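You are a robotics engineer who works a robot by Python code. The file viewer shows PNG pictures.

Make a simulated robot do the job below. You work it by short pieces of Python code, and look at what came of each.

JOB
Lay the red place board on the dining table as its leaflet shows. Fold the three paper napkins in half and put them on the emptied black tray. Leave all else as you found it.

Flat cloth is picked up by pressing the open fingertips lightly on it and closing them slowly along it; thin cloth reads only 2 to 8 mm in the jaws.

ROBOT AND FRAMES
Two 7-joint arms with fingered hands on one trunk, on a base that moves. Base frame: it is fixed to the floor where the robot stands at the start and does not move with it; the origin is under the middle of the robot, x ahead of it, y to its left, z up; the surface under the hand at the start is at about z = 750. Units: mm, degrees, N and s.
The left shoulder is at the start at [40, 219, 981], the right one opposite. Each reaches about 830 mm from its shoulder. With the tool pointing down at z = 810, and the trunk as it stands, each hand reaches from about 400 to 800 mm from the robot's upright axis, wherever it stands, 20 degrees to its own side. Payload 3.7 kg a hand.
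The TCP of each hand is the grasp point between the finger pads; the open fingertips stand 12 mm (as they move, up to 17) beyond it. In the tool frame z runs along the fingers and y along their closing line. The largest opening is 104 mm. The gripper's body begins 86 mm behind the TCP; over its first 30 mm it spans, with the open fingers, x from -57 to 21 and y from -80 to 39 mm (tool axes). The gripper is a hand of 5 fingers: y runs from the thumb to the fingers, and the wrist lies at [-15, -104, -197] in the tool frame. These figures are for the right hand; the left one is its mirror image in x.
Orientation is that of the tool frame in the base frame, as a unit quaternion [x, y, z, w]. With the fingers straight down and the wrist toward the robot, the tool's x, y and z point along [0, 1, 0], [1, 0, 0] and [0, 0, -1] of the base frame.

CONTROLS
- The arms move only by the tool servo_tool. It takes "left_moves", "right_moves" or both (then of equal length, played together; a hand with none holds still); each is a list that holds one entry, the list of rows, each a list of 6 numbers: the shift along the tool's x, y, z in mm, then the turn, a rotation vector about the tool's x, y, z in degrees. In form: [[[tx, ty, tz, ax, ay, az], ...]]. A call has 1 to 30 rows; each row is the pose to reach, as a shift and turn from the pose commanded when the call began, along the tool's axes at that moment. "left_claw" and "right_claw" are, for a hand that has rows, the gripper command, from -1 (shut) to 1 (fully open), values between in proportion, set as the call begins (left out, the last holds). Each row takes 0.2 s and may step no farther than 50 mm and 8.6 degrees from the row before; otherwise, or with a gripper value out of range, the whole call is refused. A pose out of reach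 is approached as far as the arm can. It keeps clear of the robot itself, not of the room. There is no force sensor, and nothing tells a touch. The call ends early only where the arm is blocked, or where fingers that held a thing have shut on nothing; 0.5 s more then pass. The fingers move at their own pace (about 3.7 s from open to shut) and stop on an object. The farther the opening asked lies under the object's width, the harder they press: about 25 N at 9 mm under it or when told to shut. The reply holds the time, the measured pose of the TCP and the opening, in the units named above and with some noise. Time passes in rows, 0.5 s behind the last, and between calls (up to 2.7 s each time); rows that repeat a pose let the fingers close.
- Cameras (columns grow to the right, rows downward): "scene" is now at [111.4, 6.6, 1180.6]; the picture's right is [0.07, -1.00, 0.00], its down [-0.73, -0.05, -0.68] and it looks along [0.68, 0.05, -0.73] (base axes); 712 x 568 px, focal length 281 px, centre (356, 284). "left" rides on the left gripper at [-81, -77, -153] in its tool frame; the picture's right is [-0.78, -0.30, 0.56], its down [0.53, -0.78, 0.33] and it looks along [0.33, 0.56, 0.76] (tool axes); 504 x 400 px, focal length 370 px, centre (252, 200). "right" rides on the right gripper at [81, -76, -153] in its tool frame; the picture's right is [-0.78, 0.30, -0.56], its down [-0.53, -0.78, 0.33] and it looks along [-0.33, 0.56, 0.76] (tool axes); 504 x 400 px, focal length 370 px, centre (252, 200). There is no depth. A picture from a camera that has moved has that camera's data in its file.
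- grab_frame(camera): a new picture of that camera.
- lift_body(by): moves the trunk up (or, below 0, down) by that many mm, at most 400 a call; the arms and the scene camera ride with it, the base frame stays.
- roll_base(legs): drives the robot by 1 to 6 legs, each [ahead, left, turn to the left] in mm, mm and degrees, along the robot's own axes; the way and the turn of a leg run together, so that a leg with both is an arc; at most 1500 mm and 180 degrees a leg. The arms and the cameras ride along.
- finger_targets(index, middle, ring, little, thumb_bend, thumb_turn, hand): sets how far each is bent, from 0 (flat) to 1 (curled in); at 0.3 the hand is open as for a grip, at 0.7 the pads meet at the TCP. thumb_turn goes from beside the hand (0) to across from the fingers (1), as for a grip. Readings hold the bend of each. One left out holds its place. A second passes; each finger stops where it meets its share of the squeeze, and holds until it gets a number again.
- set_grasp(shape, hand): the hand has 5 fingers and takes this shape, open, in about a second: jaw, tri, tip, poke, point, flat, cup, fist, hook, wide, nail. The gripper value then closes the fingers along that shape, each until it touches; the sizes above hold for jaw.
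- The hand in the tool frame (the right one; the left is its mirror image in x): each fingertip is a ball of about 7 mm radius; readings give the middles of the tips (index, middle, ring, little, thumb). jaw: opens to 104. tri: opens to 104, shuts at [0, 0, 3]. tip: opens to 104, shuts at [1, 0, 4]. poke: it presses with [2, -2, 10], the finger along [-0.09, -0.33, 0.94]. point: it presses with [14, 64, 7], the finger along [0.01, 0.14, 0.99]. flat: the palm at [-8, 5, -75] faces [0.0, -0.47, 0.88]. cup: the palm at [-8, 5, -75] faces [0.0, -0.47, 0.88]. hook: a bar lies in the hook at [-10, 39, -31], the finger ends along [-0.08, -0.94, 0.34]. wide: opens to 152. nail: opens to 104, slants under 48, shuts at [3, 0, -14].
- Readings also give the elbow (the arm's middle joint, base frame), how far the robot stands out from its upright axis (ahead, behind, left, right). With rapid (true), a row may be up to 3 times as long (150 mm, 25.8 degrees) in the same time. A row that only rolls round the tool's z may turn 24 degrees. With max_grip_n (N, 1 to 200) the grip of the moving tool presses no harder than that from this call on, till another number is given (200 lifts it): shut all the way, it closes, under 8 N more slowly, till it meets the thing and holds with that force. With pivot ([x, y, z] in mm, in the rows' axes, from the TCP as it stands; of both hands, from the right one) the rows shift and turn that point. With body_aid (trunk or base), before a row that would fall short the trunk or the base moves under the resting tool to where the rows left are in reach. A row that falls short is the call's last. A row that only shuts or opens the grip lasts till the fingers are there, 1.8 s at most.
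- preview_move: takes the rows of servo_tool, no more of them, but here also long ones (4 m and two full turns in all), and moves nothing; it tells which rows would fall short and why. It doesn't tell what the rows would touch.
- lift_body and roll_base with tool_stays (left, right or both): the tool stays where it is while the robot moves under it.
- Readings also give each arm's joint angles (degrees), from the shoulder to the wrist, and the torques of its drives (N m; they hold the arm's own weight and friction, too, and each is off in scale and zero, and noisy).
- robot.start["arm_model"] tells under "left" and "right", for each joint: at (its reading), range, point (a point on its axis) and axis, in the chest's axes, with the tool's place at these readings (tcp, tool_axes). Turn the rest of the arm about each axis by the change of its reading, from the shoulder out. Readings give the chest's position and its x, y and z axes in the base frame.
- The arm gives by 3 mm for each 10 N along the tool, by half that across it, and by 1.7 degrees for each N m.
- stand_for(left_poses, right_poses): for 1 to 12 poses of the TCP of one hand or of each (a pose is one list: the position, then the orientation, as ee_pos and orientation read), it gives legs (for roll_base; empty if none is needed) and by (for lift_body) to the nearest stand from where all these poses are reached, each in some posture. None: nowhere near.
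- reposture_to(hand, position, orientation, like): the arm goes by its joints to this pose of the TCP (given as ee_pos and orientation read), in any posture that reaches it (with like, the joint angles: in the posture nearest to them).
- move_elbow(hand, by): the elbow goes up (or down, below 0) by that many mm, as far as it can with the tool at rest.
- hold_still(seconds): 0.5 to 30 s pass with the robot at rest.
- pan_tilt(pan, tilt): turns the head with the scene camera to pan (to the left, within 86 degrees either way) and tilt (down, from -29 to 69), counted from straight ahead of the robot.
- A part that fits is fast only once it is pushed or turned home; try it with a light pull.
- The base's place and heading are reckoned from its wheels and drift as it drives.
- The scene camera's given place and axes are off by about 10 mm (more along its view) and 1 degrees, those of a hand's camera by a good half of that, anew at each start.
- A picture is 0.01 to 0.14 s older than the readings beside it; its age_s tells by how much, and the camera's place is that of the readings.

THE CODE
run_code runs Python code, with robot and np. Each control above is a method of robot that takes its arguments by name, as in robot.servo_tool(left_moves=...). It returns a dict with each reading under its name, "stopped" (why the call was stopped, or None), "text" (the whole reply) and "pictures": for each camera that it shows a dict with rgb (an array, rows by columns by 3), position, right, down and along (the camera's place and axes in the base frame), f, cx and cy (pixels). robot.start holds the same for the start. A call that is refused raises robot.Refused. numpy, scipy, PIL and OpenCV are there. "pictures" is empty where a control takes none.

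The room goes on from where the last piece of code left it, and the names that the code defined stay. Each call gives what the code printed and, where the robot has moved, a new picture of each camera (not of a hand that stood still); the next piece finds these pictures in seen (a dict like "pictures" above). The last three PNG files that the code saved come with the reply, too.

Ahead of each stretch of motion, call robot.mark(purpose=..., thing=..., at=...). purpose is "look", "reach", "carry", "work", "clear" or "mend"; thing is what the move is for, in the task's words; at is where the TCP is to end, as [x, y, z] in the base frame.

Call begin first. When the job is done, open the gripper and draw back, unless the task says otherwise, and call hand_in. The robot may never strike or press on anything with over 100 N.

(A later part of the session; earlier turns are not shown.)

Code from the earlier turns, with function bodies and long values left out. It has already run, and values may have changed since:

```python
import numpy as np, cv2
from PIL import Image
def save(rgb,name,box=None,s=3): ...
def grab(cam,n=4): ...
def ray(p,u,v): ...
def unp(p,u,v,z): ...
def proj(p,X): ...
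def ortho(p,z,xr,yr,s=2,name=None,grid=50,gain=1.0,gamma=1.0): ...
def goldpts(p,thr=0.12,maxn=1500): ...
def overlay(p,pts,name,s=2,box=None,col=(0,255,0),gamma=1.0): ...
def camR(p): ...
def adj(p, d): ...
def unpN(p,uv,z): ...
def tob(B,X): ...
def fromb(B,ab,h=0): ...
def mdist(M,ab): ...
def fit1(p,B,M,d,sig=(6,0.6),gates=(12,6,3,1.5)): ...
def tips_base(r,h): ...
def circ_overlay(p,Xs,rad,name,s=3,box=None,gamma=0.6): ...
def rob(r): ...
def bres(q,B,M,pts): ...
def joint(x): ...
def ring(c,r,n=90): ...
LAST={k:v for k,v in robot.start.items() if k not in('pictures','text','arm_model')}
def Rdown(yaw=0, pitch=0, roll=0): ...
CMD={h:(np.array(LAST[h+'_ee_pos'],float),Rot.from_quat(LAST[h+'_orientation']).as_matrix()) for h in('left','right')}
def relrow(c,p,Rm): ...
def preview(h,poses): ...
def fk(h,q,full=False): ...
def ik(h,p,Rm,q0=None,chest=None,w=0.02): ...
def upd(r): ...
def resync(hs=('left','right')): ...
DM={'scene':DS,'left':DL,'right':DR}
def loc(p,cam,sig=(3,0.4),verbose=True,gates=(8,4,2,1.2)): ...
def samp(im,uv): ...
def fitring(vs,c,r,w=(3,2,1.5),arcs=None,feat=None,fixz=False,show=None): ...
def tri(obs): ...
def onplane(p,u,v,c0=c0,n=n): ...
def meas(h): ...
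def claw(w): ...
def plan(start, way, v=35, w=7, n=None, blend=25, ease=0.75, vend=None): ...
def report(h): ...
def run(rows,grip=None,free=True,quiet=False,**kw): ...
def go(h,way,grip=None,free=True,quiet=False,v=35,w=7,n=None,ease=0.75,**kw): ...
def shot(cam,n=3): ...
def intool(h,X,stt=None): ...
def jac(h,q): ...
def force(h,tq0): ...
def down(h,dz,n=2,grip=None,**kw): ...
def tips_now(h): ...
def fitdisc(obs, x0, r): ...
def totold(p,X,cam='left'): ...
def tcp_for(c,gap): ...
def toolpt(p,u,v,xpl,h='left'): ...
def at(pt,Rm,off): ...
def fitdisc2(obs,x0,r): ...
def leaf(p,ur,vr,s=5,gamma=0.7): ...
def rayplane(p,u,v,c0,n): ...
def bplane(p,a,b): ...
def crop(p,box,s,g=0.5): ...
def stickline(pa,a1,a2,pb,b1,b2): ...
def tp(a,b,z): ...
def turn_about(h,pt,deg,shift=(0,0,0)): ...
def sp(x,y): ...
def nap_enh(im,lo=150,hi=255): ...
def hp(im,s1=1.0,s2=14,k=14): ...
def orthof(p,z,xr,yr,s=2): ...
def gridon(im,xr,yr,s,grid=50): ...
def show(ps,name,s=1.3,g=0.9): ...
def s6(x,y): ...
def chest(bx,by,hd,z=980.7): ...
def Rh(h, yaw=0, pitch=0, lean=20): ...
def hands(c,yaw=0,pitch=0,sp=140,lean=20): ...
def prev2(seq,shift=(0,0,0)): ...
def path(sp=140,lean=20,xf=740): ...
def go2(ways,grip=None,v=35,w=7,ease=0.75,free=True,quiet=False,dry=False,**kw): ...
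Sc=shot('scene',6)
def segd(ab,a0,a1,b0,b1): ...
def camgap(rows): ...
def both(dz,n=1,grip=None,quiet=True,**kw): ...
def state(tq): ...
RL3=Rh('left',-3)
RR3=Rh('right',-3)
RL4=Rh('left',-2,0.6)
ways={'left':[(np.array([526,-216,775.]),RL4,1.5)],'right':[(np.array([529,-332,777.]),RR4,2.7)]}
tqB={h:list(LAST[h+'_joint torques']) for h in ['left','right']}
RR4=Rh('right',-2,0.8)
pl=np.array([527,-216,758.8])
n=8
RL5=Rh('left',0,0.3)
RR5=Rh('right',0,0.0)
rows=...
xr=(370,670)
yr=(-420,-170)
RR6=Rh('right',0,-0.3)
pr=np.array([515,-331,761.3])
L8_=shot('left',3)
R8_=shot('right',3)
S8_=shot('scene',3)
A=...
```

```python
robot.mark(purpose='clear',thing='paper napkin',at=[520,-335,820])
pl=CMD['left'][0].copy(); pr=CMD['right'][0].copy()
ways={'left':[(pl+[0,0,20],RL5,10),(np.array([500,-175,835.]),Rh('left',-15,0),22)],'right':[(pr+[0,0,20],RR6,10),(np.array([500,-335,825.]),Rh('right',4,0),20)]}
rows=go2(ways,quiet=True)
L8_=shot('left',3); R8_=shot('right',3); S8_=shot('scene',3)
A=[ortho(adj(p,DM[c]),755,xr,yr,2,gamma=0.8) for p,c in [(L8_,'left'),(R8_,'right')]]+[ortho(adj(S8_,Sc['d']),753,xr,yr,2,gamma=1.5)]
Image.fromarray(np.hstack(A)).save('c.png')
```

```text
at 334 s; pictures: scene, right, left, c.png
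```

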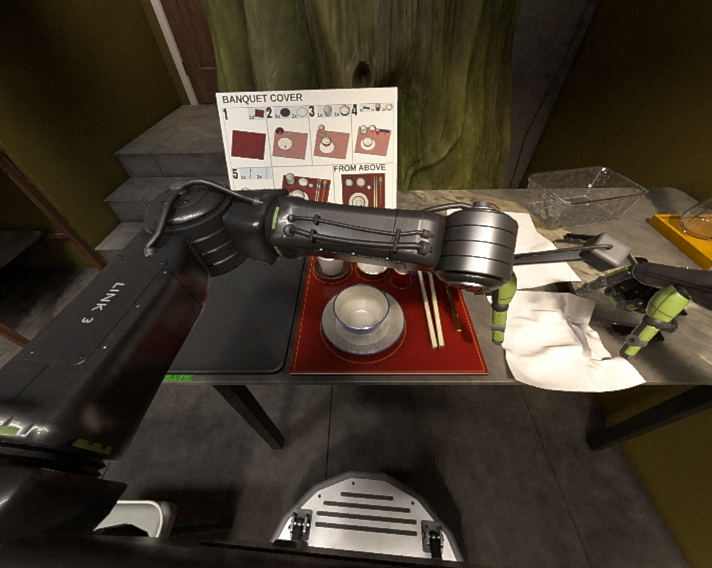

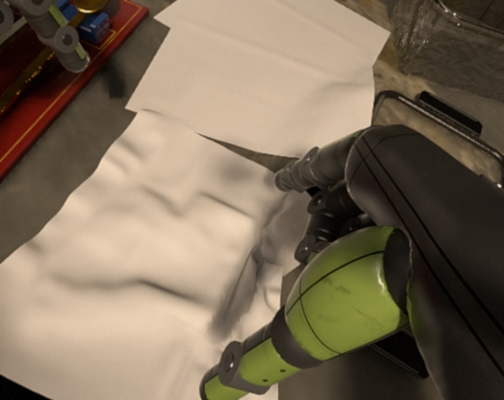

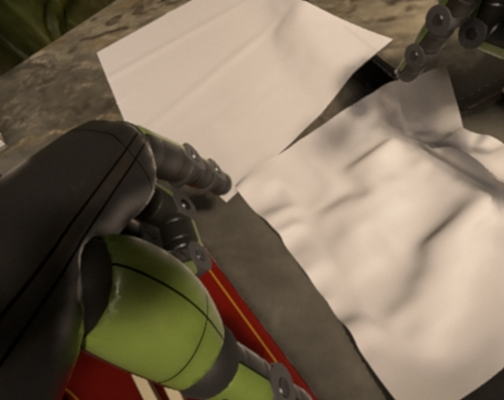

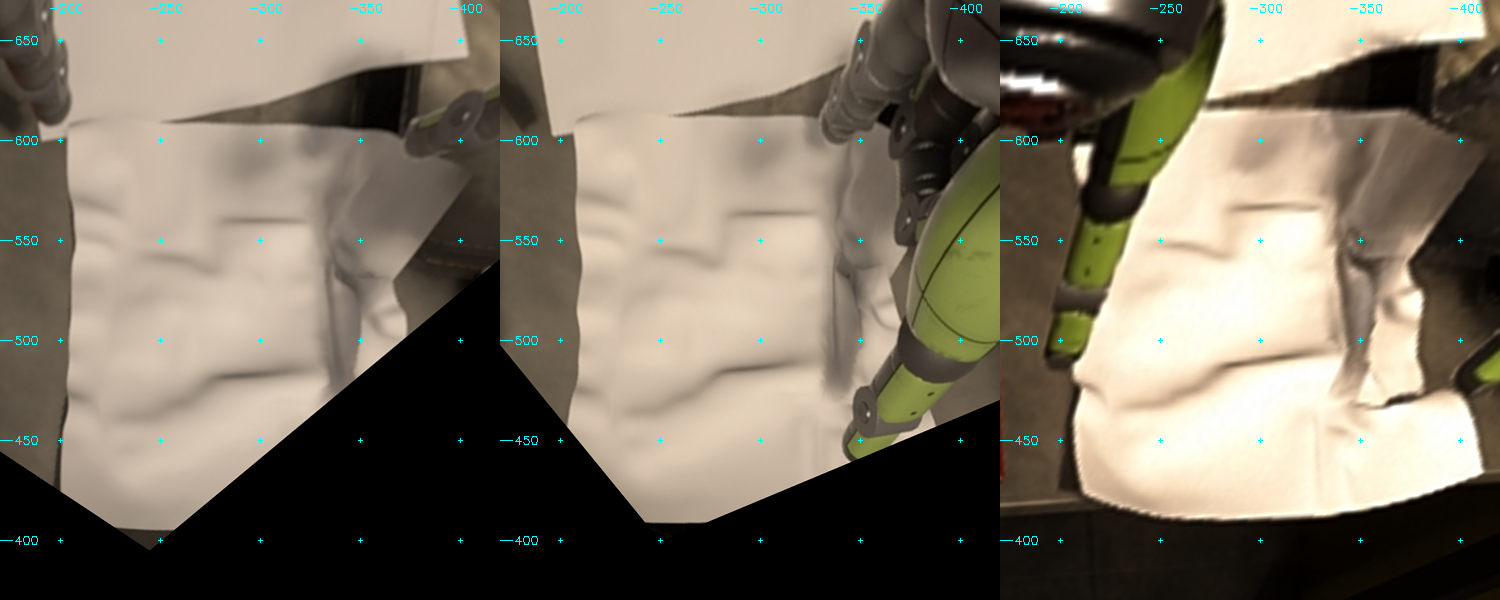

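```python
base=np.array([109.2,19.6,0])
def pair(cl,cr,yl,yr_,pt): return {'left':(np.array(cl,float),Rdown(yl,pt,0)),'right':(np.array(cr,float),Rdown(yr_,pt,0))}
seq=[('pre',pair((375,-195,745),(380,-410,745),-40,35,50)),('pinch',pair((407,-222,752),(418,-388,752),-40,35,50)),
     ('up',pair((470,-222,1020),(481,-388,1020),-35,30,35)),('mid',pair((520,83,1020),(520,-83,1020),-30,30,35)),
     ('tray',pair((600,395,970),(612,230,970),-22,32,30)),('far',pair((740,403,865),(752,238,865),-22,32,25)),('farlo',pair((660,398,772),(672,233,772),-22,32,22)),
     ('near',pair((500,385,865),(512,220,865),-22,32,22)),('nearlo',pair((420,380,772),(432,215,772),-22,32,22))]
for bx,by,bz in [(40,0,0),(70,10,0),(0,-60,0),(110,40,0),(70,10,80)]:
    print('base',bx,by,bz); q={'left':None,'right':None}
    for nm,H in seq:
        out=[]
        for h in ['left','right']:
            qq,e=ik(h,*H[h],q0=q[h],chest=chest(bx,by,0,980.7+bz)); q[h]=qq; out.append(f"{h[0]} {qq.astype(int).tolist()} {e}")
        print('  ',nm,*out)
```

```text
base 40 0 0
   pre l [83, -9, -126, 117, -20, -93, 117] 0.0 r [42, 105, -96, 106, 46, 57, 23] 0.0
   pinch l [84, -10, -123, 110, -17, -85, 118] 0.0 r [45, 102, -91, 107, 47, 49, 24] 0.0
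   up l [110, -2, -81, 101, 42, -73, 80] 0.0 r [8, 145, -34, 107, 53, 44, 71] 0.0
   mid l [106, 54, -78, 126, 57, -56, 58] 0.0 r [-18, 143, 34, 126, 35, -21, 108] 0.0
   tray l [92, 79, -73, 93, 102, -43, -11] 0.0 r [-64, 145, 77, 114, 41, -32, 82] 206.5
   far l [83, 51, -70, 51, 109, -43, -36] 0.0 r [-64, 145, 65, 105, 36, -21, 85] 288.9
   farlo l [71, 67, -76, 76, 107, -29, -27] 0.0 r [-64, 145, 59, 112, 27, -23, 95] 277.2
   near l [75, 97, -71, 115, 99, -34, -6] 0.0 r [-64, 145, 72, 125, 40, -38, 89] 196.3
   nearlo l [71, 109, -90, 126, 99, -13, -17] 0.0 r [-64, 145, 63, 135, 26, -40, 103] 211.8
base 70 10 0
   pre l [84, -16, -128, 118, -16, -99, 120] 0.0 r [43, 108, -100, 106, 45, 62, 23] 0.0
   pinch l [86, -16, -125, 111, -13, -91, 120] 0.0 r [45, 105, -96, 108, 46, 54, 24] 0.0
   up l [110, -5, -79, 103, 41, -78, 82] 0.0 r [14, 145, -39, 110, 48, 45, 73] 0.0
   mid l [105, 53, -73, 132, 57, -62, 62] 0.0 r [-11, 141, 30, 132, 34, -21, 111] 0.0
   tray l [94, 84, -74, 100, 101, -43, -7] 0.0 r [-64, 145, 79, 116, 41, -35, 82] 189.4
   far l [83, 59, -74, 65, 107, -39, -27] 0.0 r [-64, 145, 65, 106, 36, -22, 85] 266.4
   farlo l [73, 72, -80, 86, 102, -26, -20] 0.0 r [-64, 145, 59, 115, 27, -25, 96] 257.8
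   near l [77, 102, -74, 121, 98, -33, -4] 0.0 r [-64, 145, 73, 128, 40, -41, 91] 183.8
   nearlo l [74, 115, -94, 132, 97, -13, -16] 0.0 r [-64, 145, 63, 138, 26, -43, 104] 203.7
base 0 -60 0
   pre l [80, 8, -124, 122, -29, -83, 113] 0.0 r [43, 100, -91, 113, 53, 45, 15] 0.0
   pinch l [82, 6, -121, 115, -25, -77, 114] 0.0 r [46, 95, -87, 113, 56, 37, 15] 0.0
   up l [112, 10, -86, 105, 45, -63, 78] 0.0 r [2, 145, -21, 110, 60, 33, 69] 0.0
   mid l [110, 62, -86, 118, 67, -44, 44] 0.0 r [-39, 145, 58, 116, 48, -33, 89] 0.0
   tray l [92, 72, -71, 72, 113, -48, -30] 0.0 r [-64, 145, 76, 111, 39, -28, 83] 272.5
   far l [90, 34, -66, 8, 119, -55, -65] 17.2 r [-64, 145, 65, 104, 34, -19, 87] 357.6
   farlo l [72, 57, -70, 50, 121, -41, -51] 0.0 r [-64, 145, 60, 111, 27, -22, 95] 342.8
   near l [73, 91, -69, 97, 112, -39, -25] 0.0 r [-64, 145, 71, 122, 39, -33, 89] 257.0
   nearlo l [76, 104, -91, 110, 127, -21, -45] 0.0 r [-64, 145, 64, 131, 27, -35, 101] 265.9
base 110 40 0
   pre l [76, -21, -125, 115, -18, -102, 111] 0.0 r [44, 111, -106, 101, 42, 71, 24] 0.0
   pinch l [78, -21, -121, 108, -15, -94, 111] 0.0 r [45, 109, -101, 105, 43, 62, 25] 0.0
   up l [101, -15, -70, 102, 33, -90, 75] 0.0 r [21, 145, -47, 109, 42, 51, 75] 0.0
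   mid l [88, 40, -51, 138, 53, -84, 61] 0.0 r [2, 137, 20, 139, 36, -17, 108] 0.0
   tray l [36, 54, 13, 112, 73, -81, -1] 0.0 r [-64, 145, 81, 120, 42, -40, 83] 154.0
   far l [47, 40, -5, 82, 62, -70, -20] 0.0 r [-64, 145, 65, 109, 36, -25, 85] 223.7
   farlo l [21, 42, 6, 100, 62, -67, -18] 0.0 r [-64, 145, 59, 118, 26, -28, 97] 219.6
   near l [6, 44, 37, 132, 73, -90, -4] 0.0 r [-64, 145, 74, 133, 40, -46, 92] 155.2
   nearlo l [-16, 22, 53, 141, 75, -88, -23] 0.0 r [-64, 145, 63, 142, 26, -46, 105] 182.0
base 70 10 80
   pre l [73, -17, -138, 106, -24, -97, 124] 0.0 r [32, 95, -101, 94, 51, 70, 13] 0.0
   pinch l [75, -18, -135, 100, -22, -90, 125] 0.0 r [35, 93, -97, 97, 52, 62, 14] 0.0
   up l [105, -5, -89, 108, 32, -77, 92] 0.0 r [10, 138, -43, 115, 56, 42, 55] 0.0
   mid l [105, 56, -92, 138, 37, -54, 75] 0.0 r [-19, 145, 17, 138, 162, 31, -27] 22.0
   tray l [97, 87, -92, 104, 102, -28, -11] 0.0 r [-64, 145, 57, 116, 162, 25, -46] 218.8
   far l [78, 58, -82, 64, 119, -28, -38] 0.0 r [-64, 145, 52, 106, 162, 16, -44] 294.1
   farlo l [68, 69, -87, 81, 118, -15, -37] 0.0 r [-64, 145, 46, 114, 162, 21, -44] 294.8
   near l [69, 100, -83, 120, 90, -18, -4] 0.0 r [-64, 145, 48, 128, 162, 31, -45] 224.6
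   nearlo l [56, 106, -97, 126, 98, 7, -24] 0.0 r [-64, 145, 41, 137, 162, 38, -46] 245.7
at 334 s; pictures: none, as the robot has not moved
```

```python
def mkseq(ypL=-45,ypR=15,ytL=-15,ytR=38,pp=50,zc=1020):
    return [pair((430,-170,830),(430,-380,830),ypL*0.7,ypR*0.7,25),
     pair((378,-195,748),(378,-398,748),ypL,ypR,pp),pair((407,-222,752),(418,-388,752),ypL,ypR,pp),
     pair((440,-222,880),(451,-388,880),ypL,ypR,40),pair((480,-200,zc),(491,-366,zc),ypL+3,ypR+3,35),pair((520,83,zc),(526,-83,zc),-30,28,35),
     pair((580,395,970),(592,230,970),ytL,ytR,30),pair((740,403,865),(752,238,865),ytL,ytR,25),pair((660,398,772),(672,233,772),ytL,ytR,22),
     pair((500,385,865),(512,220,865),ytL,ytR,22),pair((420,380,772),(432,215,772),ytL,ytR,22)]
def pv(seq,sh):
    t=prev2(seq,sh); return [x[:230] for x in t.split('\n') if 'fingertips' not in x]
for bx,by in [(20,0),(50,0),(80,10),(50,-30),(0,-50)]:
    print((bx,by),pv(mkseq(),(bx-109,by-20,0)))
```

```text
(20, 0) ['right hand would fall short: row 8, 9 (row 8: joint 2 at its end (1 is at the shoulder); short by 59.0 mm and 1.0 degrees; another posture of the arm reaches the last pose; with body_aid the robot looks for a place from which the ']
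(50, 0) ['right hand would fall short: row 8 (row 8: joint 2 at its end (1 is at the shoulder); short by 26.0 mm and 1.0 degrees; the last pose is in reach with the trunk moved by -50.0 mm; with body_aid the robot looks for a place from whi']
(80, 10) ['right hand would fall short: row 7, 8, 9, 10, 11 (row 7: joint 1, 2 at its end (1 is at the shoulder); short by 197.0 mm and 7.0 degrees; the last pose is in reach with the trunk moved by 100.0 mm; with body_aid the robot looks fo']
(50, -30) ['right hand would fall short: row 8, 9 (row 8: joint 2 at its end (1 is at the shoulder); short by 59.0 mm and 1.0 degrees; the last pose is in reach with the trunk moved by 100.0 mm; with body_aid the robot looks for a place from ']
(0, -50) ['right hand would fall short: row 8, 9, 10 (row 8: joint 2 at its end (1 is at the shoulder); short by 140.0 mm and 4.0 degrees; the last pose is in reach with the trunk moved by 100.0 mm; with body_aid the robot looks for a place ']
at 337 s; pictures: scene
```

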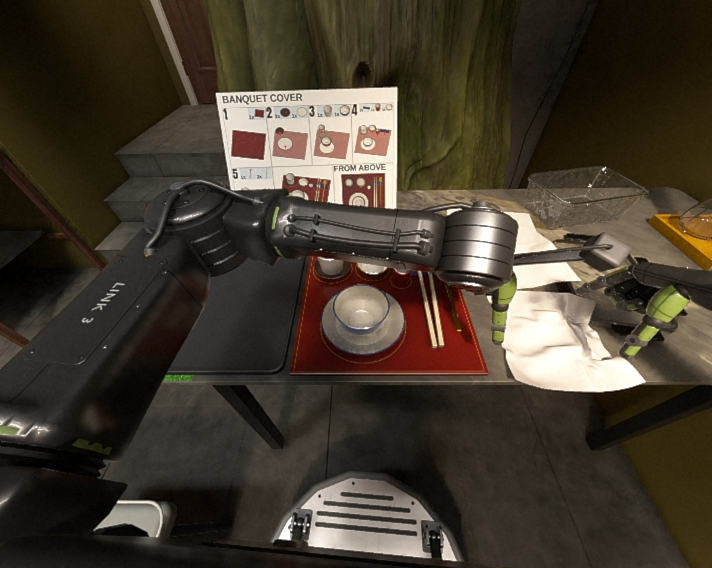

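```python
def two(A,Bs,**k):
    s=mkseq(**k); out=[]
    sA=np.array([A[0]-109,A[1]-20,0]); sB=np.array([Bs[0]-109,Bs[1]-20,0])
    for i,H in enumerate(s):
        sh=sA if i<5 else ((sA+sB)/2 if i==5 else sB)
        out.append({h:(H[h][0]-sh,H[h][1]) for h in H})
    return pv(out,(0,0,0))
for A,Bs in [((10,-60),(100,70)),((30,-40),(90,60)),((0,-80),(80,70)),((20,-20),(70,70))]:
    for k in [dict(),dict(ypL=-35,ypR=25,ytL=-25,ytR=30),dict(pp=60)]:
        print(A,Bs,k,two(A,Bs,**k))
```

```text
(10, -60) (100, 70) {} ['left hand would fall short: row 11 (row 11: joint 4 at its end (1 is at the shoulder); short by 73.0 mm and 0.0 degrees; the last pose is in reach with the trunk moved by 100.0 mm; with body_aid the robot looks for a place from wh']
(10, -60) (100, 70) {'ypL': -35, 'ypR': 25, 'ytL': -25, 'ytR': 30} ['every row is in reach']
(10, -60) (100, 70) {'pp': 60} ['left hand would fall short: row 11 (row 11: joint 4 at its end (1 is at the shoulder); short by 73.0 mm and 0.0 degrees; the last pose is in reach with the trunk moved by 100.0 mm; with body_aid the robot looks for a place from wh']
(30, -40) (90, 60) {} ['left hand would fall short: row 11 (row 11: joint 4 at its end (1 is at the shoulder); short by 40.0 mm and 0.0 degrees; the last pose is in reach with the trunk moved by 50.0 mm; with body_aid the robot looks for a place from whi', 'right hand would fall short: row 7, 8, 9, 10, 11 (row 7: joint 1, 2 at its end (1 is at the shoulder); short by 143.0 mm and 6.0 degrees; another posture of the arm reaches the last pose; with body_aid the robot looks for a place ']
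(30, -40) (90, 60) {'ypL': -35, 'ypR': 25, 'ytL': -25, 'ytR': 30} ['right hand would fall short: row 7, 8, 9, 10, 11 (row 7: joint 2 at its end (1 is at the shoulder); short by 154.0 mm and 3.0 degrees; the last pose is in reach with the trunk moved by 50.0 mm; with body_aid the robot looks for a ']
(30, -40) (90, 60) {'pp': 60} ['left hand would fall short: row 11 (row 11: joint 4 at its end (1 is at the shoulder); short by 40.0 mm and 0.0 degrees; the last pose is in reach with the trunk moved by 50.0 mm; with body_aid the robot looks for a place from whi', 'right hand would fall short: row 7, 8, 9, 10, 11 (row 7: joint 1, 2 at its end (1 is at the shoulder); short by 143.0 mm and 6.0 degrees; another posture of the arm reaches the last pose; with body_aid the robot looks for a place ']
(0, -80) (80, 70) {} ['left hand would fall short: row 11 (row 11: joint 4 at its end (1 is at the shoulder); short by 40.0 mm and 0.0 degrees; the last pose is in reach with the trunk moved by 50.0 mm; with body_aid the robot looks for a place from whi']
(0, -80) (80, 70) {'ypL': -35, 'ypR': 25, 'ytL': -25, 'ytR': 30} ['right hand would fall short: row 7, 8, 9, 10, 11 (row 7: joint 1, 2 at its end (1 is at the shoulder); short by 145.0 mm and 3.0 degrees; the last pose is in reach with the trunk moved by 50.0 mm; with body_aid the robot looks for']
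(0, -80) (80, 70) {'pp': 60} ['left hand would fall short: row 11 (row 11: joint 4 at its end (1 is at the shoulder); short by 40.0 mm and 0.0 degrees; the last pose is in reach with the trunk moved by 50.0 mm; with body_aid the robot looks for a place from whi']
(20, -20) (70, 70) {} ['left hand would fall short: row 11 (row 11: joint 4 at its end (1 is at the shoulder); short by 20.0 mm and 0.0 degrees; the last pose is in reach with the trunk moved by 50.0 mm; with body_aid the robot looks for a place from whi']
(20, -20) (70, 70) {'ypL': -35, 'ypR': 25, 'ytL': -25, 'ytR': 30} ['every row is in reach']
(20, -20) (70, 70) {'pp': 60} ['left hand would fall short: row 11 (row 11: joint 4 at its end (1 is at the shoulder); short by 20.0 mm and 0.0 degrees; the last pose is in reach with the trunk moved by 50.0 mm; with body_aid the robot looks for a place from whi', 'right hand would fall short: row 7, 8, 9, 10, 11 (row 7: joint 1, 2 at its end (1 is at the shoulder); short by 136.0 mm and 6.0 degrees; another posture of the arm reaches the last pose; with body_aid the robot looks for a place ']
at 344 s; pictures: scene
```

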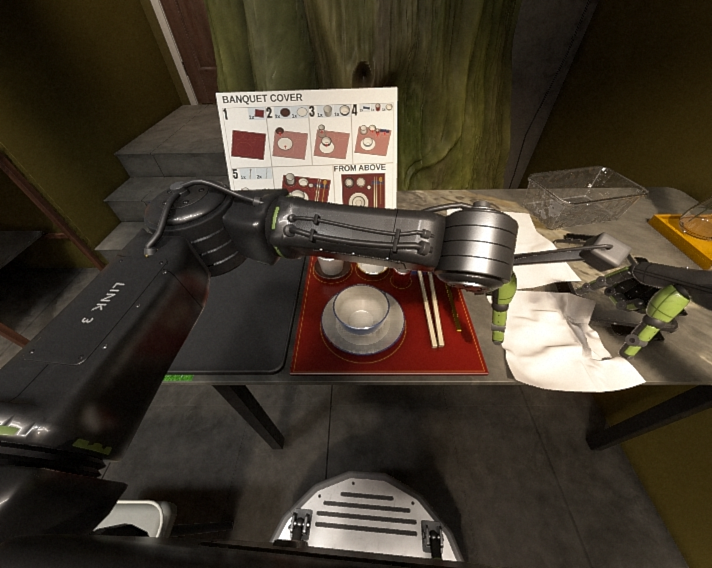

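```python
RR7=Rh('right',3,0.8)
ways={'right':[(np.array([490,-296,800.]),RR7,8),(np.array([490,-296,778.]),RR7,6)]}
rows={'right':plan(CMD['right'],ways['right'])}; rows['left']=[CMD['left']]*len(rows['right']); print(len(rows['right']),camgap(rows))
robot.mark(purpose='work',thing='paper napkin (slide to the table edge)',at=[463,-296,765])
run({'right':rows['right']},{'right':claw(36)},quiet=True,free=False)
print(LAST['right_width'],tips_base(LAST,'right')[[0,4]].round(1))
```

```text
11 106.3994996999722
37.8 [[ 515.  -293.   774.4]
 [ 464.7 -296.1  774.3]]
at 348 s; pictures: scene, right
```

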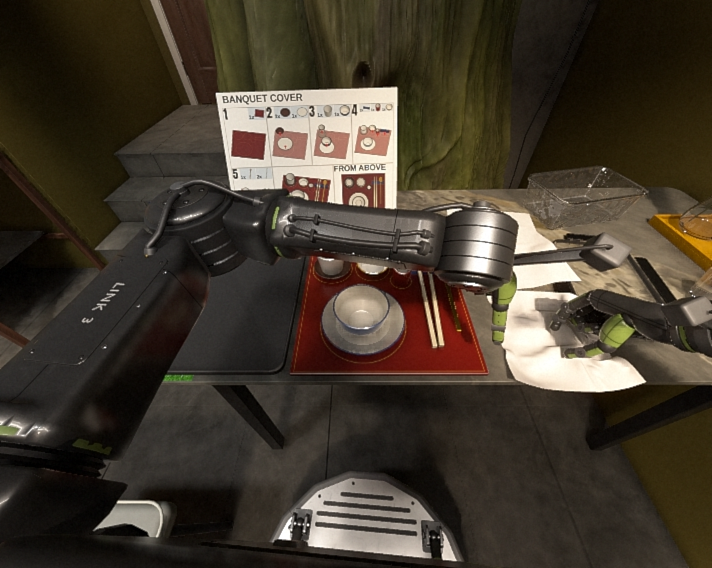

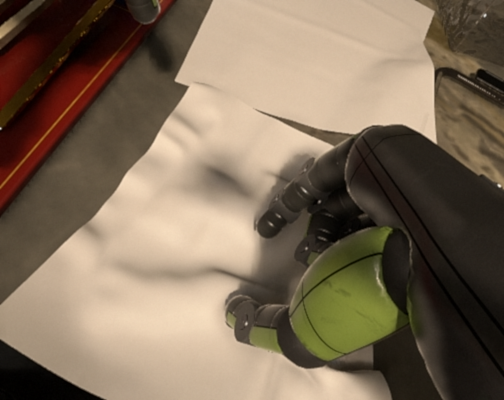

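```python
pr=np.array([490,-296,763.8]); tqB['right']=list(LAST['right_joint torques'])
go('right',[(pr,RR7,6)],quiet=True,ease=0.5,free=False); print(meas('right')[0]-CMD['right'][0],force('right',tqB['right']).round(1))
go('right',[(pr+[-27,0,0],RR7,9)],quiet=True,ease=0.5,free=False); print(meas('right')[0]-CMD['right'][0])
robot.mark(purpose='reach',thing='paper napkin (near corners)',at=[418,-388,755])
go('right',[(pr+[-27,0,18],RR7,9),(np.array([455,-320,820.]),Rdown(12,12,14),18)],quiet=True)
L8_=shot('left',3); R8_=shot('right',3); S8_=shot('scene',3)
xr=(340,640); yr=(-440,-170)
A=[ortho(adj(p,DM[c]),755,xr,yr,2,gamma=0.8) for p,c in [(L8_,'left'),(R8_,'right')]]+[ortho(adj(S8_,Sc['d']),753,xr,yr,2,gamma=1.5)]
Image.fromarray(np.hstack(A)).save('c.png')
```

```text
[-0.3 -0.5  1.1] [-2.6 -0.5  4.5]
[ 1.5 -0.1  1.9]
at 360 s; pictures: scene, right, c.png
```

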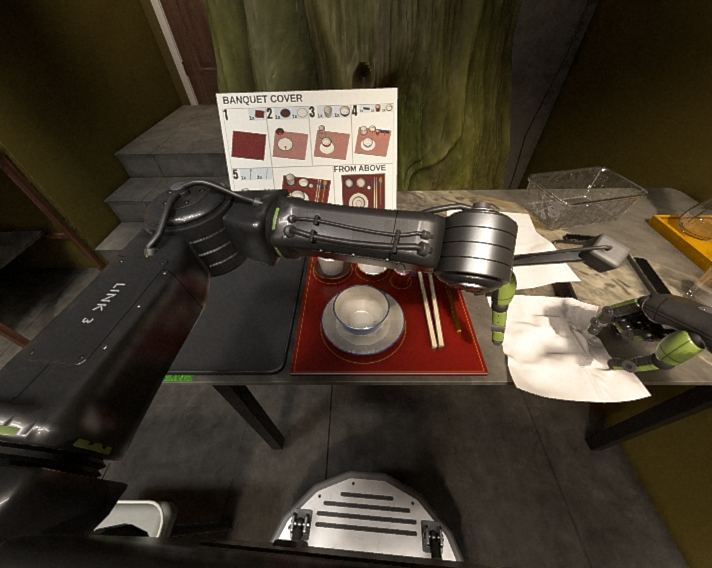

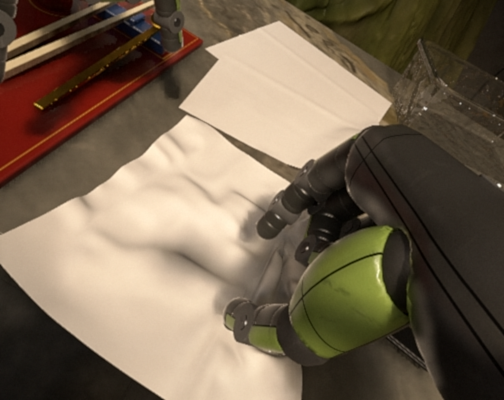

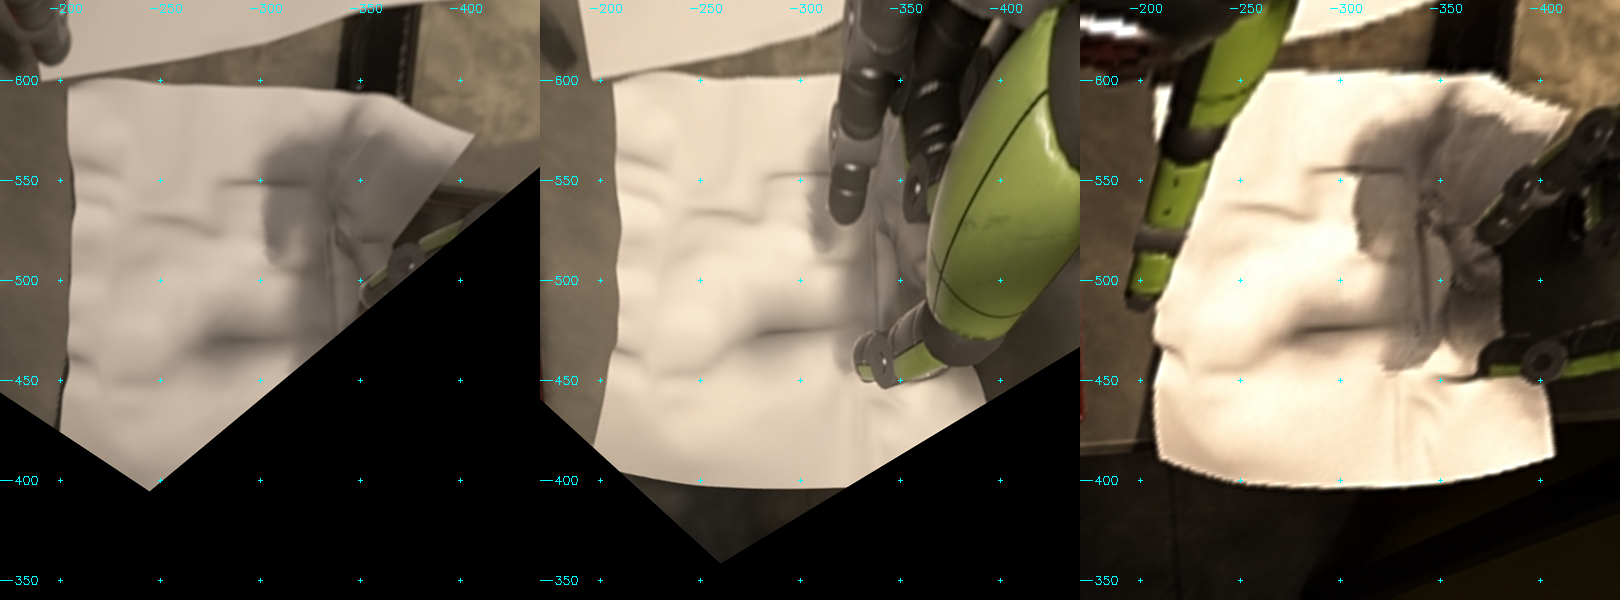

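```python
robot.mark(purpose='reach',thing='paper napkin (near corners)',at=[418,-375,760])
r=robot.roll_base(legs=[[-99,-80,0]]); upd(r); resync(); print(r['stopped'],r['robot x, y, heading'])
PL=Rdown(-38,40,0); PR=Rdown(22,40,0)
ways={'left':[(np.array([385,-215,815.]),Rdown(-28,22,-10)),(np.array([372,-188,785.]),PL)],'right':[(np.array([365,-398,785.]),PR)]}
rows=go2(ways,dry=True,v=14,w=5.5); print(camgap(rows))
```

```text
None [10.8, -58.8, 0.0]
10 ['every row is in reach']
155.20077774149775
at 363 s; pictures: scene, right, left
```

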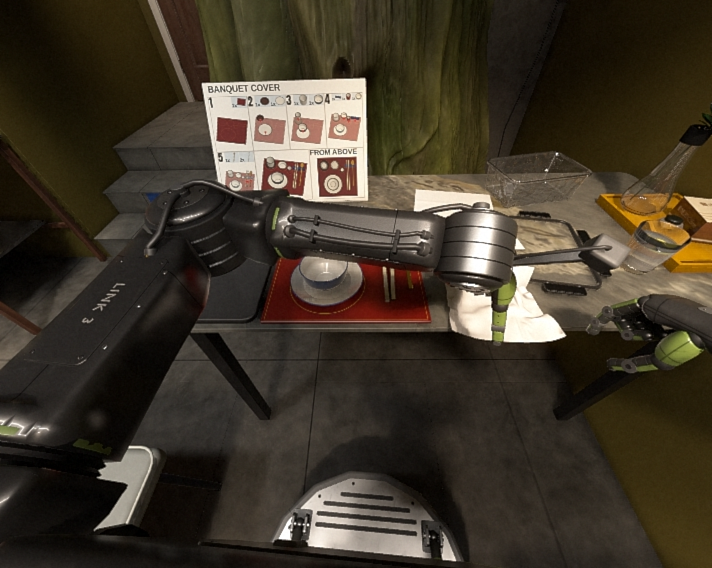

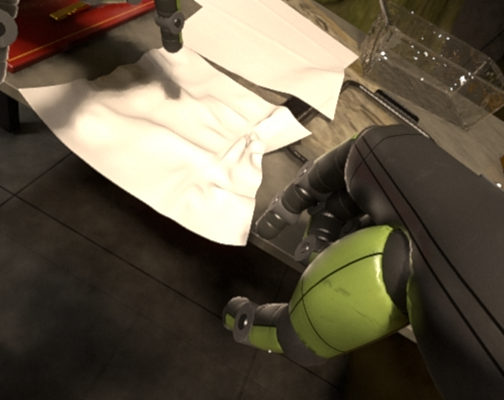

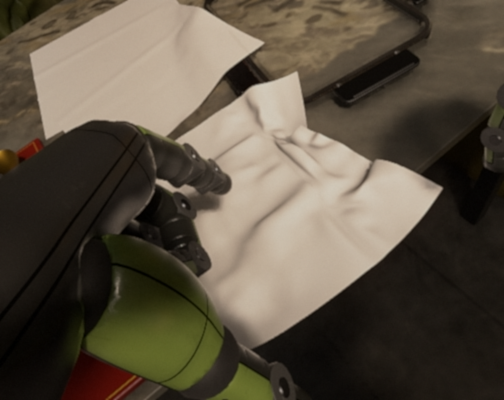

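```python
L9_=shot('left',3); R9_=shot('right',3); S9_=shot('scene',5)
Sw=loc(S9_,'scene',sig=(4,0.4),gates=(10,5,2,1.2)); Rw=loc(R9_,'right',sig=(4,0.4),gates=(10,5,2,1.2))
X1=np.array([420,-290,755.])
for p,c in [(S9_,'scene'),(R9_,'right')]:
    if 'd' in p: print('told-world',c,(totold(p,X1,c)-X1).round(1))
Image.fromarray(crop(S9_,(430,280,590,360),8,1.0)).save('a.png')
Image.fromarray(crop(R9_,(0,40,320,270),4,1.3)).save('b.png')
Image.fromarray(crop(L9_,(220,120,504,360),4,0.8)).save('c.png')
```

```text
scene 181 0.27 [ 0.04 -0.89  0.37  0.    0.02  0.11]
right 151 0.09 [ 0.73 -2.48 -0.43 -0.09  0.04  0.21]
told-world scene [-0.5 -0.  -0.1]
told-world right [-1.5 -0.5 -2.1]
at 371 s; pictures: a.png, b.png, c.png
```

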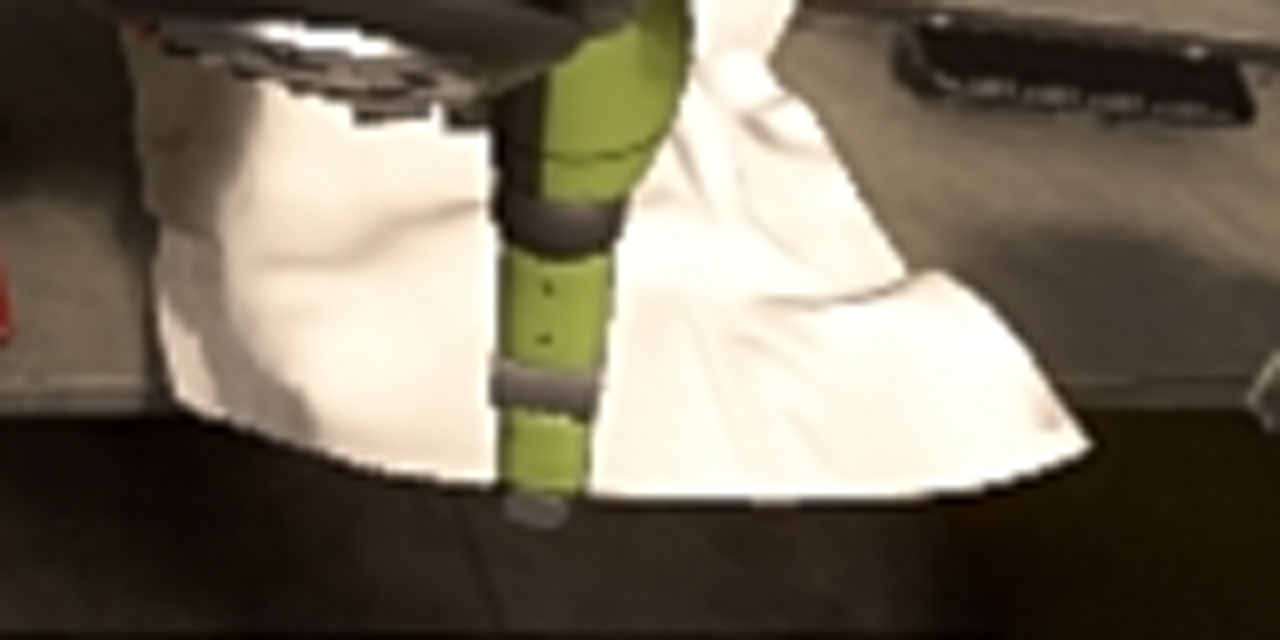

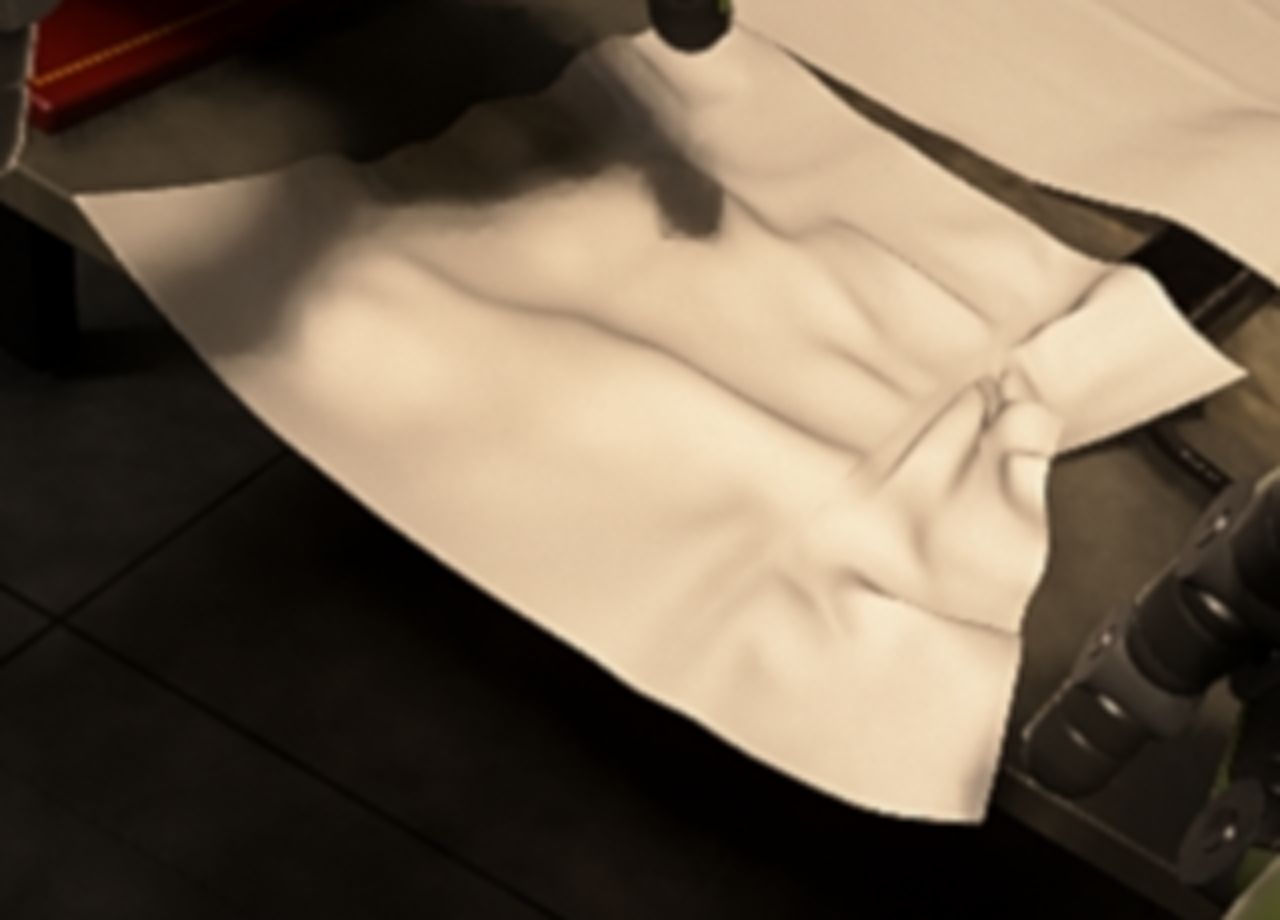

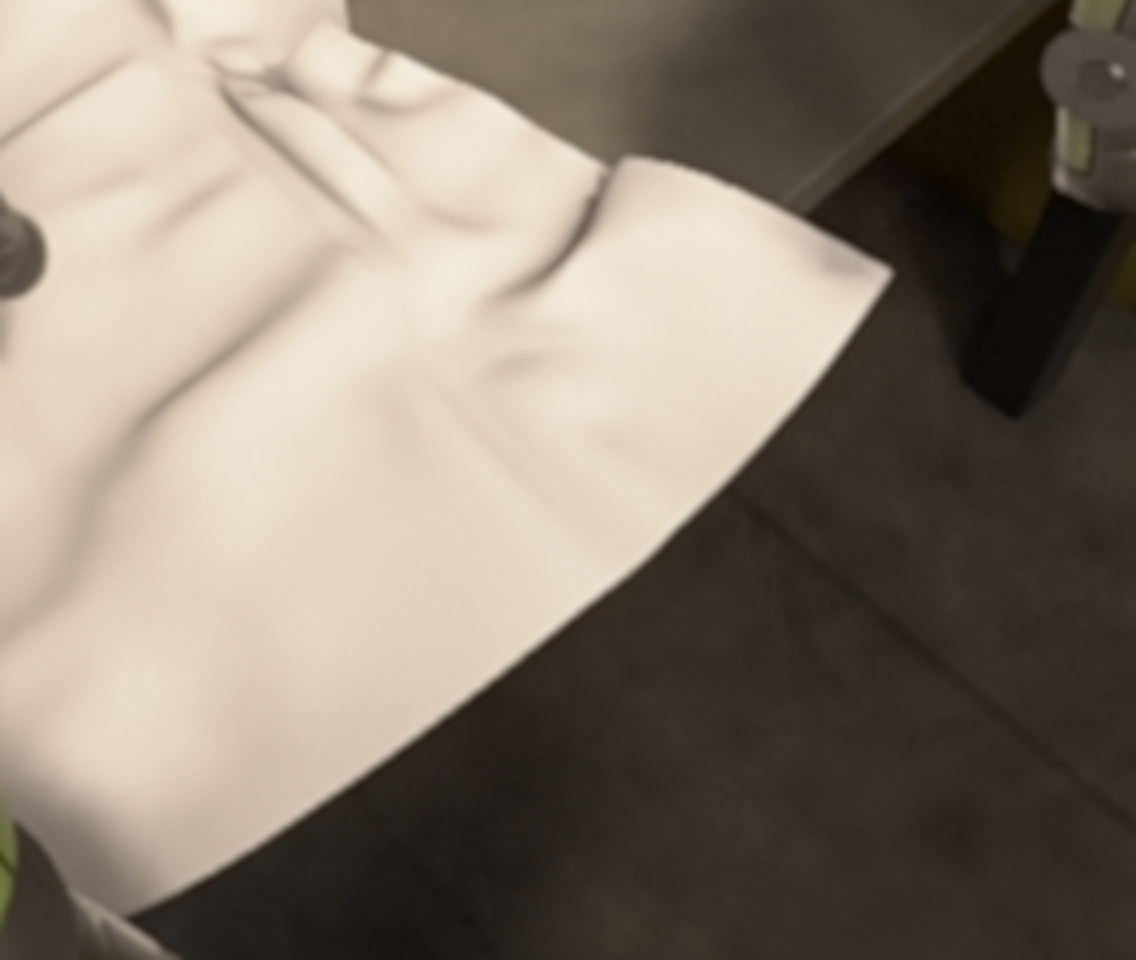

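```python
Sa=adj(S9_,DM['scene']); Ra=adj(R9_,DM['right']); La=adj(L9_,DM['left'])
s8=lambda x,y:(430+x/8,280+y/8); r4=lambda x,y:(x/4,40+y/4); l4=lambda x,y:(220+x/4,120+y/4)
print('nl',tri([(Sw,*s8(176,402)),(Rw,*r4(73,197))]))
print('nr',tri([(Sw,*s8(1094,443)),(Rw,*r4(985,823))]),tri([(Sw,*s8(1094,443)),(La,*l4(895,270))]))
def curve3(pa,ptsa,pb,ptsb):
    # points of curve a, lifted to where they fall on curve b
    P=np.array(ptsb,float); t=np.linspace(0,len(P)-1,600); C=np.stack([np.interp(t,np.arange(len(P)),P[:,k]) for k in range(2)],1); out=[]
    for u,v in ptsa:
        zs=np.arange(725,800,0.25); X=np.array([unp(pa,u,v,z) for z in zs]); uv=proj(pb,X); d=np.linalg.norm(uv[:,None]-C[None],axis=2).min(1); i=d.argmin(); out.append(np.r_[X[i],d[i]].round(1))
    return np.array(out)
Rn_=[r4(*p) for p in [(73,197),(150,298),(225,388),(300,456),(400,533),(500,602),(640,692),(690,716),(800,783),(870,812),(930,822),(985,823)]]
Sn_=[s8(*p) for p in [(176,402),(240,422),(320,448),(400,473),(490,488),(600,497),(750,502),(900,498),(980,487),(1040,466),(1094,443)]]
print(curve3(Sw,Sn_,Rw,Rn_))
print('left edge',curve3(Sw,[s8(*p) for p in [(165,350),(156,300),(157,240)]],Rw,[r4(*p) for p in [(73,197),(150,193),(230,181),(310,157),(370,160)]]))
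print('right edge',curve3(Sw,[s8(*p) for p in [(1060,400),(1030,350),(990,305),(945,270)]],La,[l4(*p) for p in [(895,270),(800,214),(720,180),(660,160),(625,157)]]))
print('table edge',unp(Rw,*r4(1010,768),752),unp(Rw,*r4(1200,880),752),unp(Rw,*r4(20,168),752),unp(Sw,*s8(50,378),752),unp(Sw,*s8(1200,380),752))
```

```text
nl (array([ 403.83099652, -199.93854989,  769.27578643]), [array([ 0. , -0.2]), array([-0.3,  0.3])])
nr (array([ 406.01363467, -393.78895607,  768.34774111]), [array([-0. ,  0.1]), array([ 0.1, -0.1])]) (array([ 394.45092987, -380.36498952,  785.24059342]), [array([0., 0.]), array([-0.,  0.])])
[[ 405.5 -200.9  766.2    0.1]
 [ 400.5 -213.6  767.2    0.1]
 [ 396.2 -230.4  765.2    0.1]
 [ 408.4 -258.   738.5    0. ]
 [ 387.5 -263.6  766.8    0.7]
 [ 367.1 -269.7  797.2    0. ]
 [ 389.5 -319.1  763.8    0.1]
 [ 392.1 -350.4  764.5    0.1]
 [ 399.4 -372.1  759.2    0.1]
 [ 404.  -385.2  761.8    0. ]
 [ 406.1 -393.7  768.5    0.4]]
left edge [[ 420.8 -201.2  764.2    0.1]
 [ 437.4 -202.5  760.8    0.1]
 [ 454.9 -205.3  761.     0.1]]
right edge [[ 407.3 -380.6  781.8    0. ]
 [ 415.3 -374.7  788.     0. ]
 [ 426.  -370.2  789.     0. ]
 [ 436.  -365.3  787.8    0. ]]
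table edge [ 434.76842657 -393.25835503  752.        ] [ 439.01743519 -437.17594823  752.        ] [ 417.11738625 -173.43261914  752.        ] [ 420.08171094 -177.93030722  752.        ] [ 436.28842968 -437.91170358  752.        ]
at 371 s; pictures: none, as the robot has not moved
```

```python
tipo=np.array([0,0,3.5])
def hd(yaw): return np.array([np.cos(np.radians(yaw)),np.sin(np.radians(yaw)),0])
gl=at(np.array([416,-222,762.])+[-2,3,-1],PL,tipo); gr=at(np.array([417,-372,760.])+[-1,0,1],PR,tipo); print(gl,gr)
ways={'left':[(np.array([378,-215,810.]),Rdown(-28,22,-10)),(gl-42*hd(-30)+[0,0,4],PL)],'right':[(gr-42*hd(18)+[0,0,4],PR)]}
rows=go2(ways,dry=True,v=12,w=5); print(camgap(rows))
run(rows,{'left':claw(44),'right':claw(44)})
for h in ['left','right']: print(LAST[h+'_width'],tips_base(LAST,h)[[0,4]].round(1))
L9_=shot('left',3); R9_=shot('right',3); S9_=shot('scene',3)
```

```text
[ 412.22716758 -217.61491151  763.68115555] [ 413.91406197 -372.84277367  763.68115555]
11 ['every row is in reach']
154.54274464410935
left pos [ 376.6 -197.1  767.5] err [ 0.7 -0.5 -0.2] [ 0.  -0.   0.3] w 45.2 bend [0.53, 0.93, 0.95, 0.96, 0.52, 1.0]
   q [84.0, 7.6, -115.2, 127.8, -9.7, -83.5, 105.4] tq [12.89, -0.73, 5.48, 0.88, -1.31, -0.19, 0.25]
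right pos [ 374.  -385.7  767.8] err [0.  0.1 0.1] [-0.1  0.1 -0.3] w 41.0 bend [0.53, 0.93, 0.95, 0.96, 0.55, 1.0]
   q [106.5, 119.2, -132.4, 134.9, 45.0, 0.2, 18.9] tq [0.1, -4.42, 5.18, 2.92, -0.04, 1.1, -0.02]
45.2 [[ 396.2 -211.6  783.1]
 [ 359.9 -183.9  745.7]]
41.0 [[ 396.5 -376.4  782.7]
 [ 354.9 -392.7  747. ]]
at 376 s; pictures: scene, right, left
```

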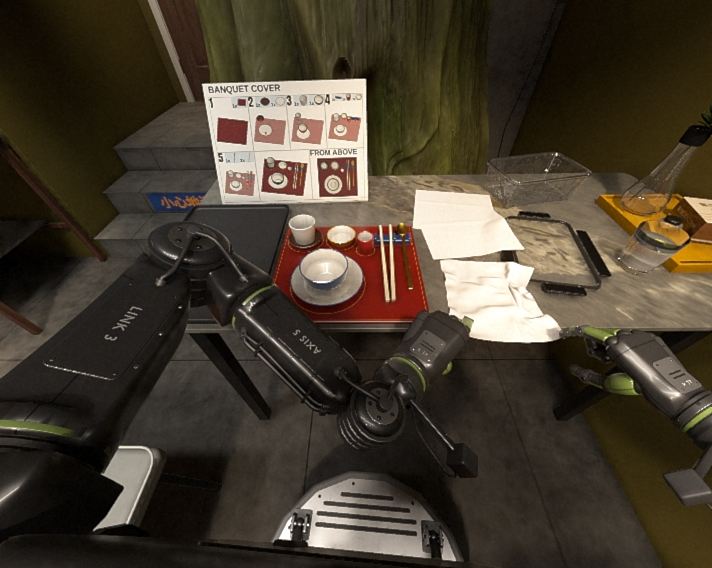

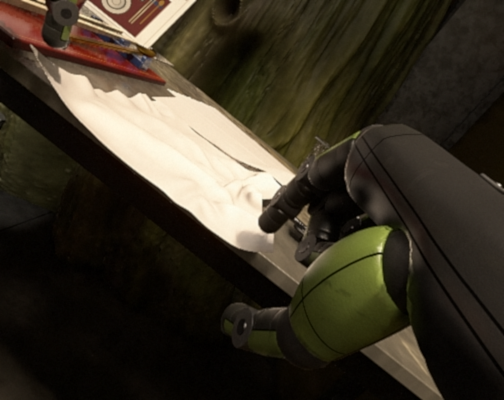

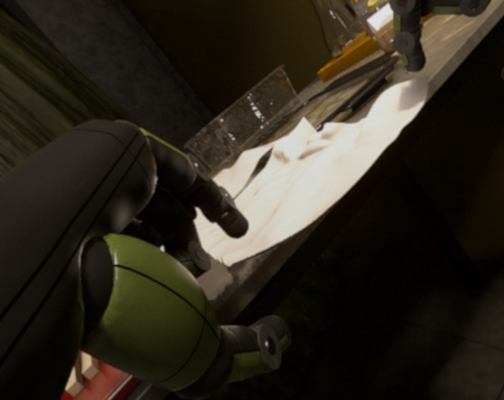

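```python
Ra=adj(R9_,DM['right']); La=adj(L9_,DM['left'])
edge=np.array([[403.8,-200,769.3],[400.5,-213.6,767.2],[396.2,-230.4,765.2],[389,-290,764],[389.5,-319,763.8],[392.1,-350.4,763],[399.4,-372.1,760.5],[404,-385.2,762.5],[406,-393.8,768.3]])
tab=np.array([[417.1,-173,752],[421.5,-222,752],[427,-290,752],[434.8,-393,752]])
def mark_on(p,q,box,s,g,sets):
    im=crop(p,box,s,g).copy()
    for X,c in sets:
        for u,v in proj(q,X): cv2.circle(im,(int((u-box[0])*s),int((v-box[1])*s)),3,c,-1)
    return im
a=mark_on(L9_,La,(160,40,460,400),2.8,0.7,[(edge,(255,0,0)),(tab,(0,255,0)),(tips_base(LAST,'left')[[0,4]],(0,128,255)),(tips_base(LAST,'right')[[0]],(0,128,255))])
b=mark_on(R9_,Ra,(10,0,310,360),2.8,0.7,[(edge,(255,0,0)),(tab,(0,255,0)),(tips_base(LAST,'right')[[0,4]],(0,128,255)),(tips_base(LAST,'left')[[0]],(0,128,255))])
Image.fromarray(np.hstack([a,b])).save('a.png')
```

```text
at 376 s; pictures: a.png
```

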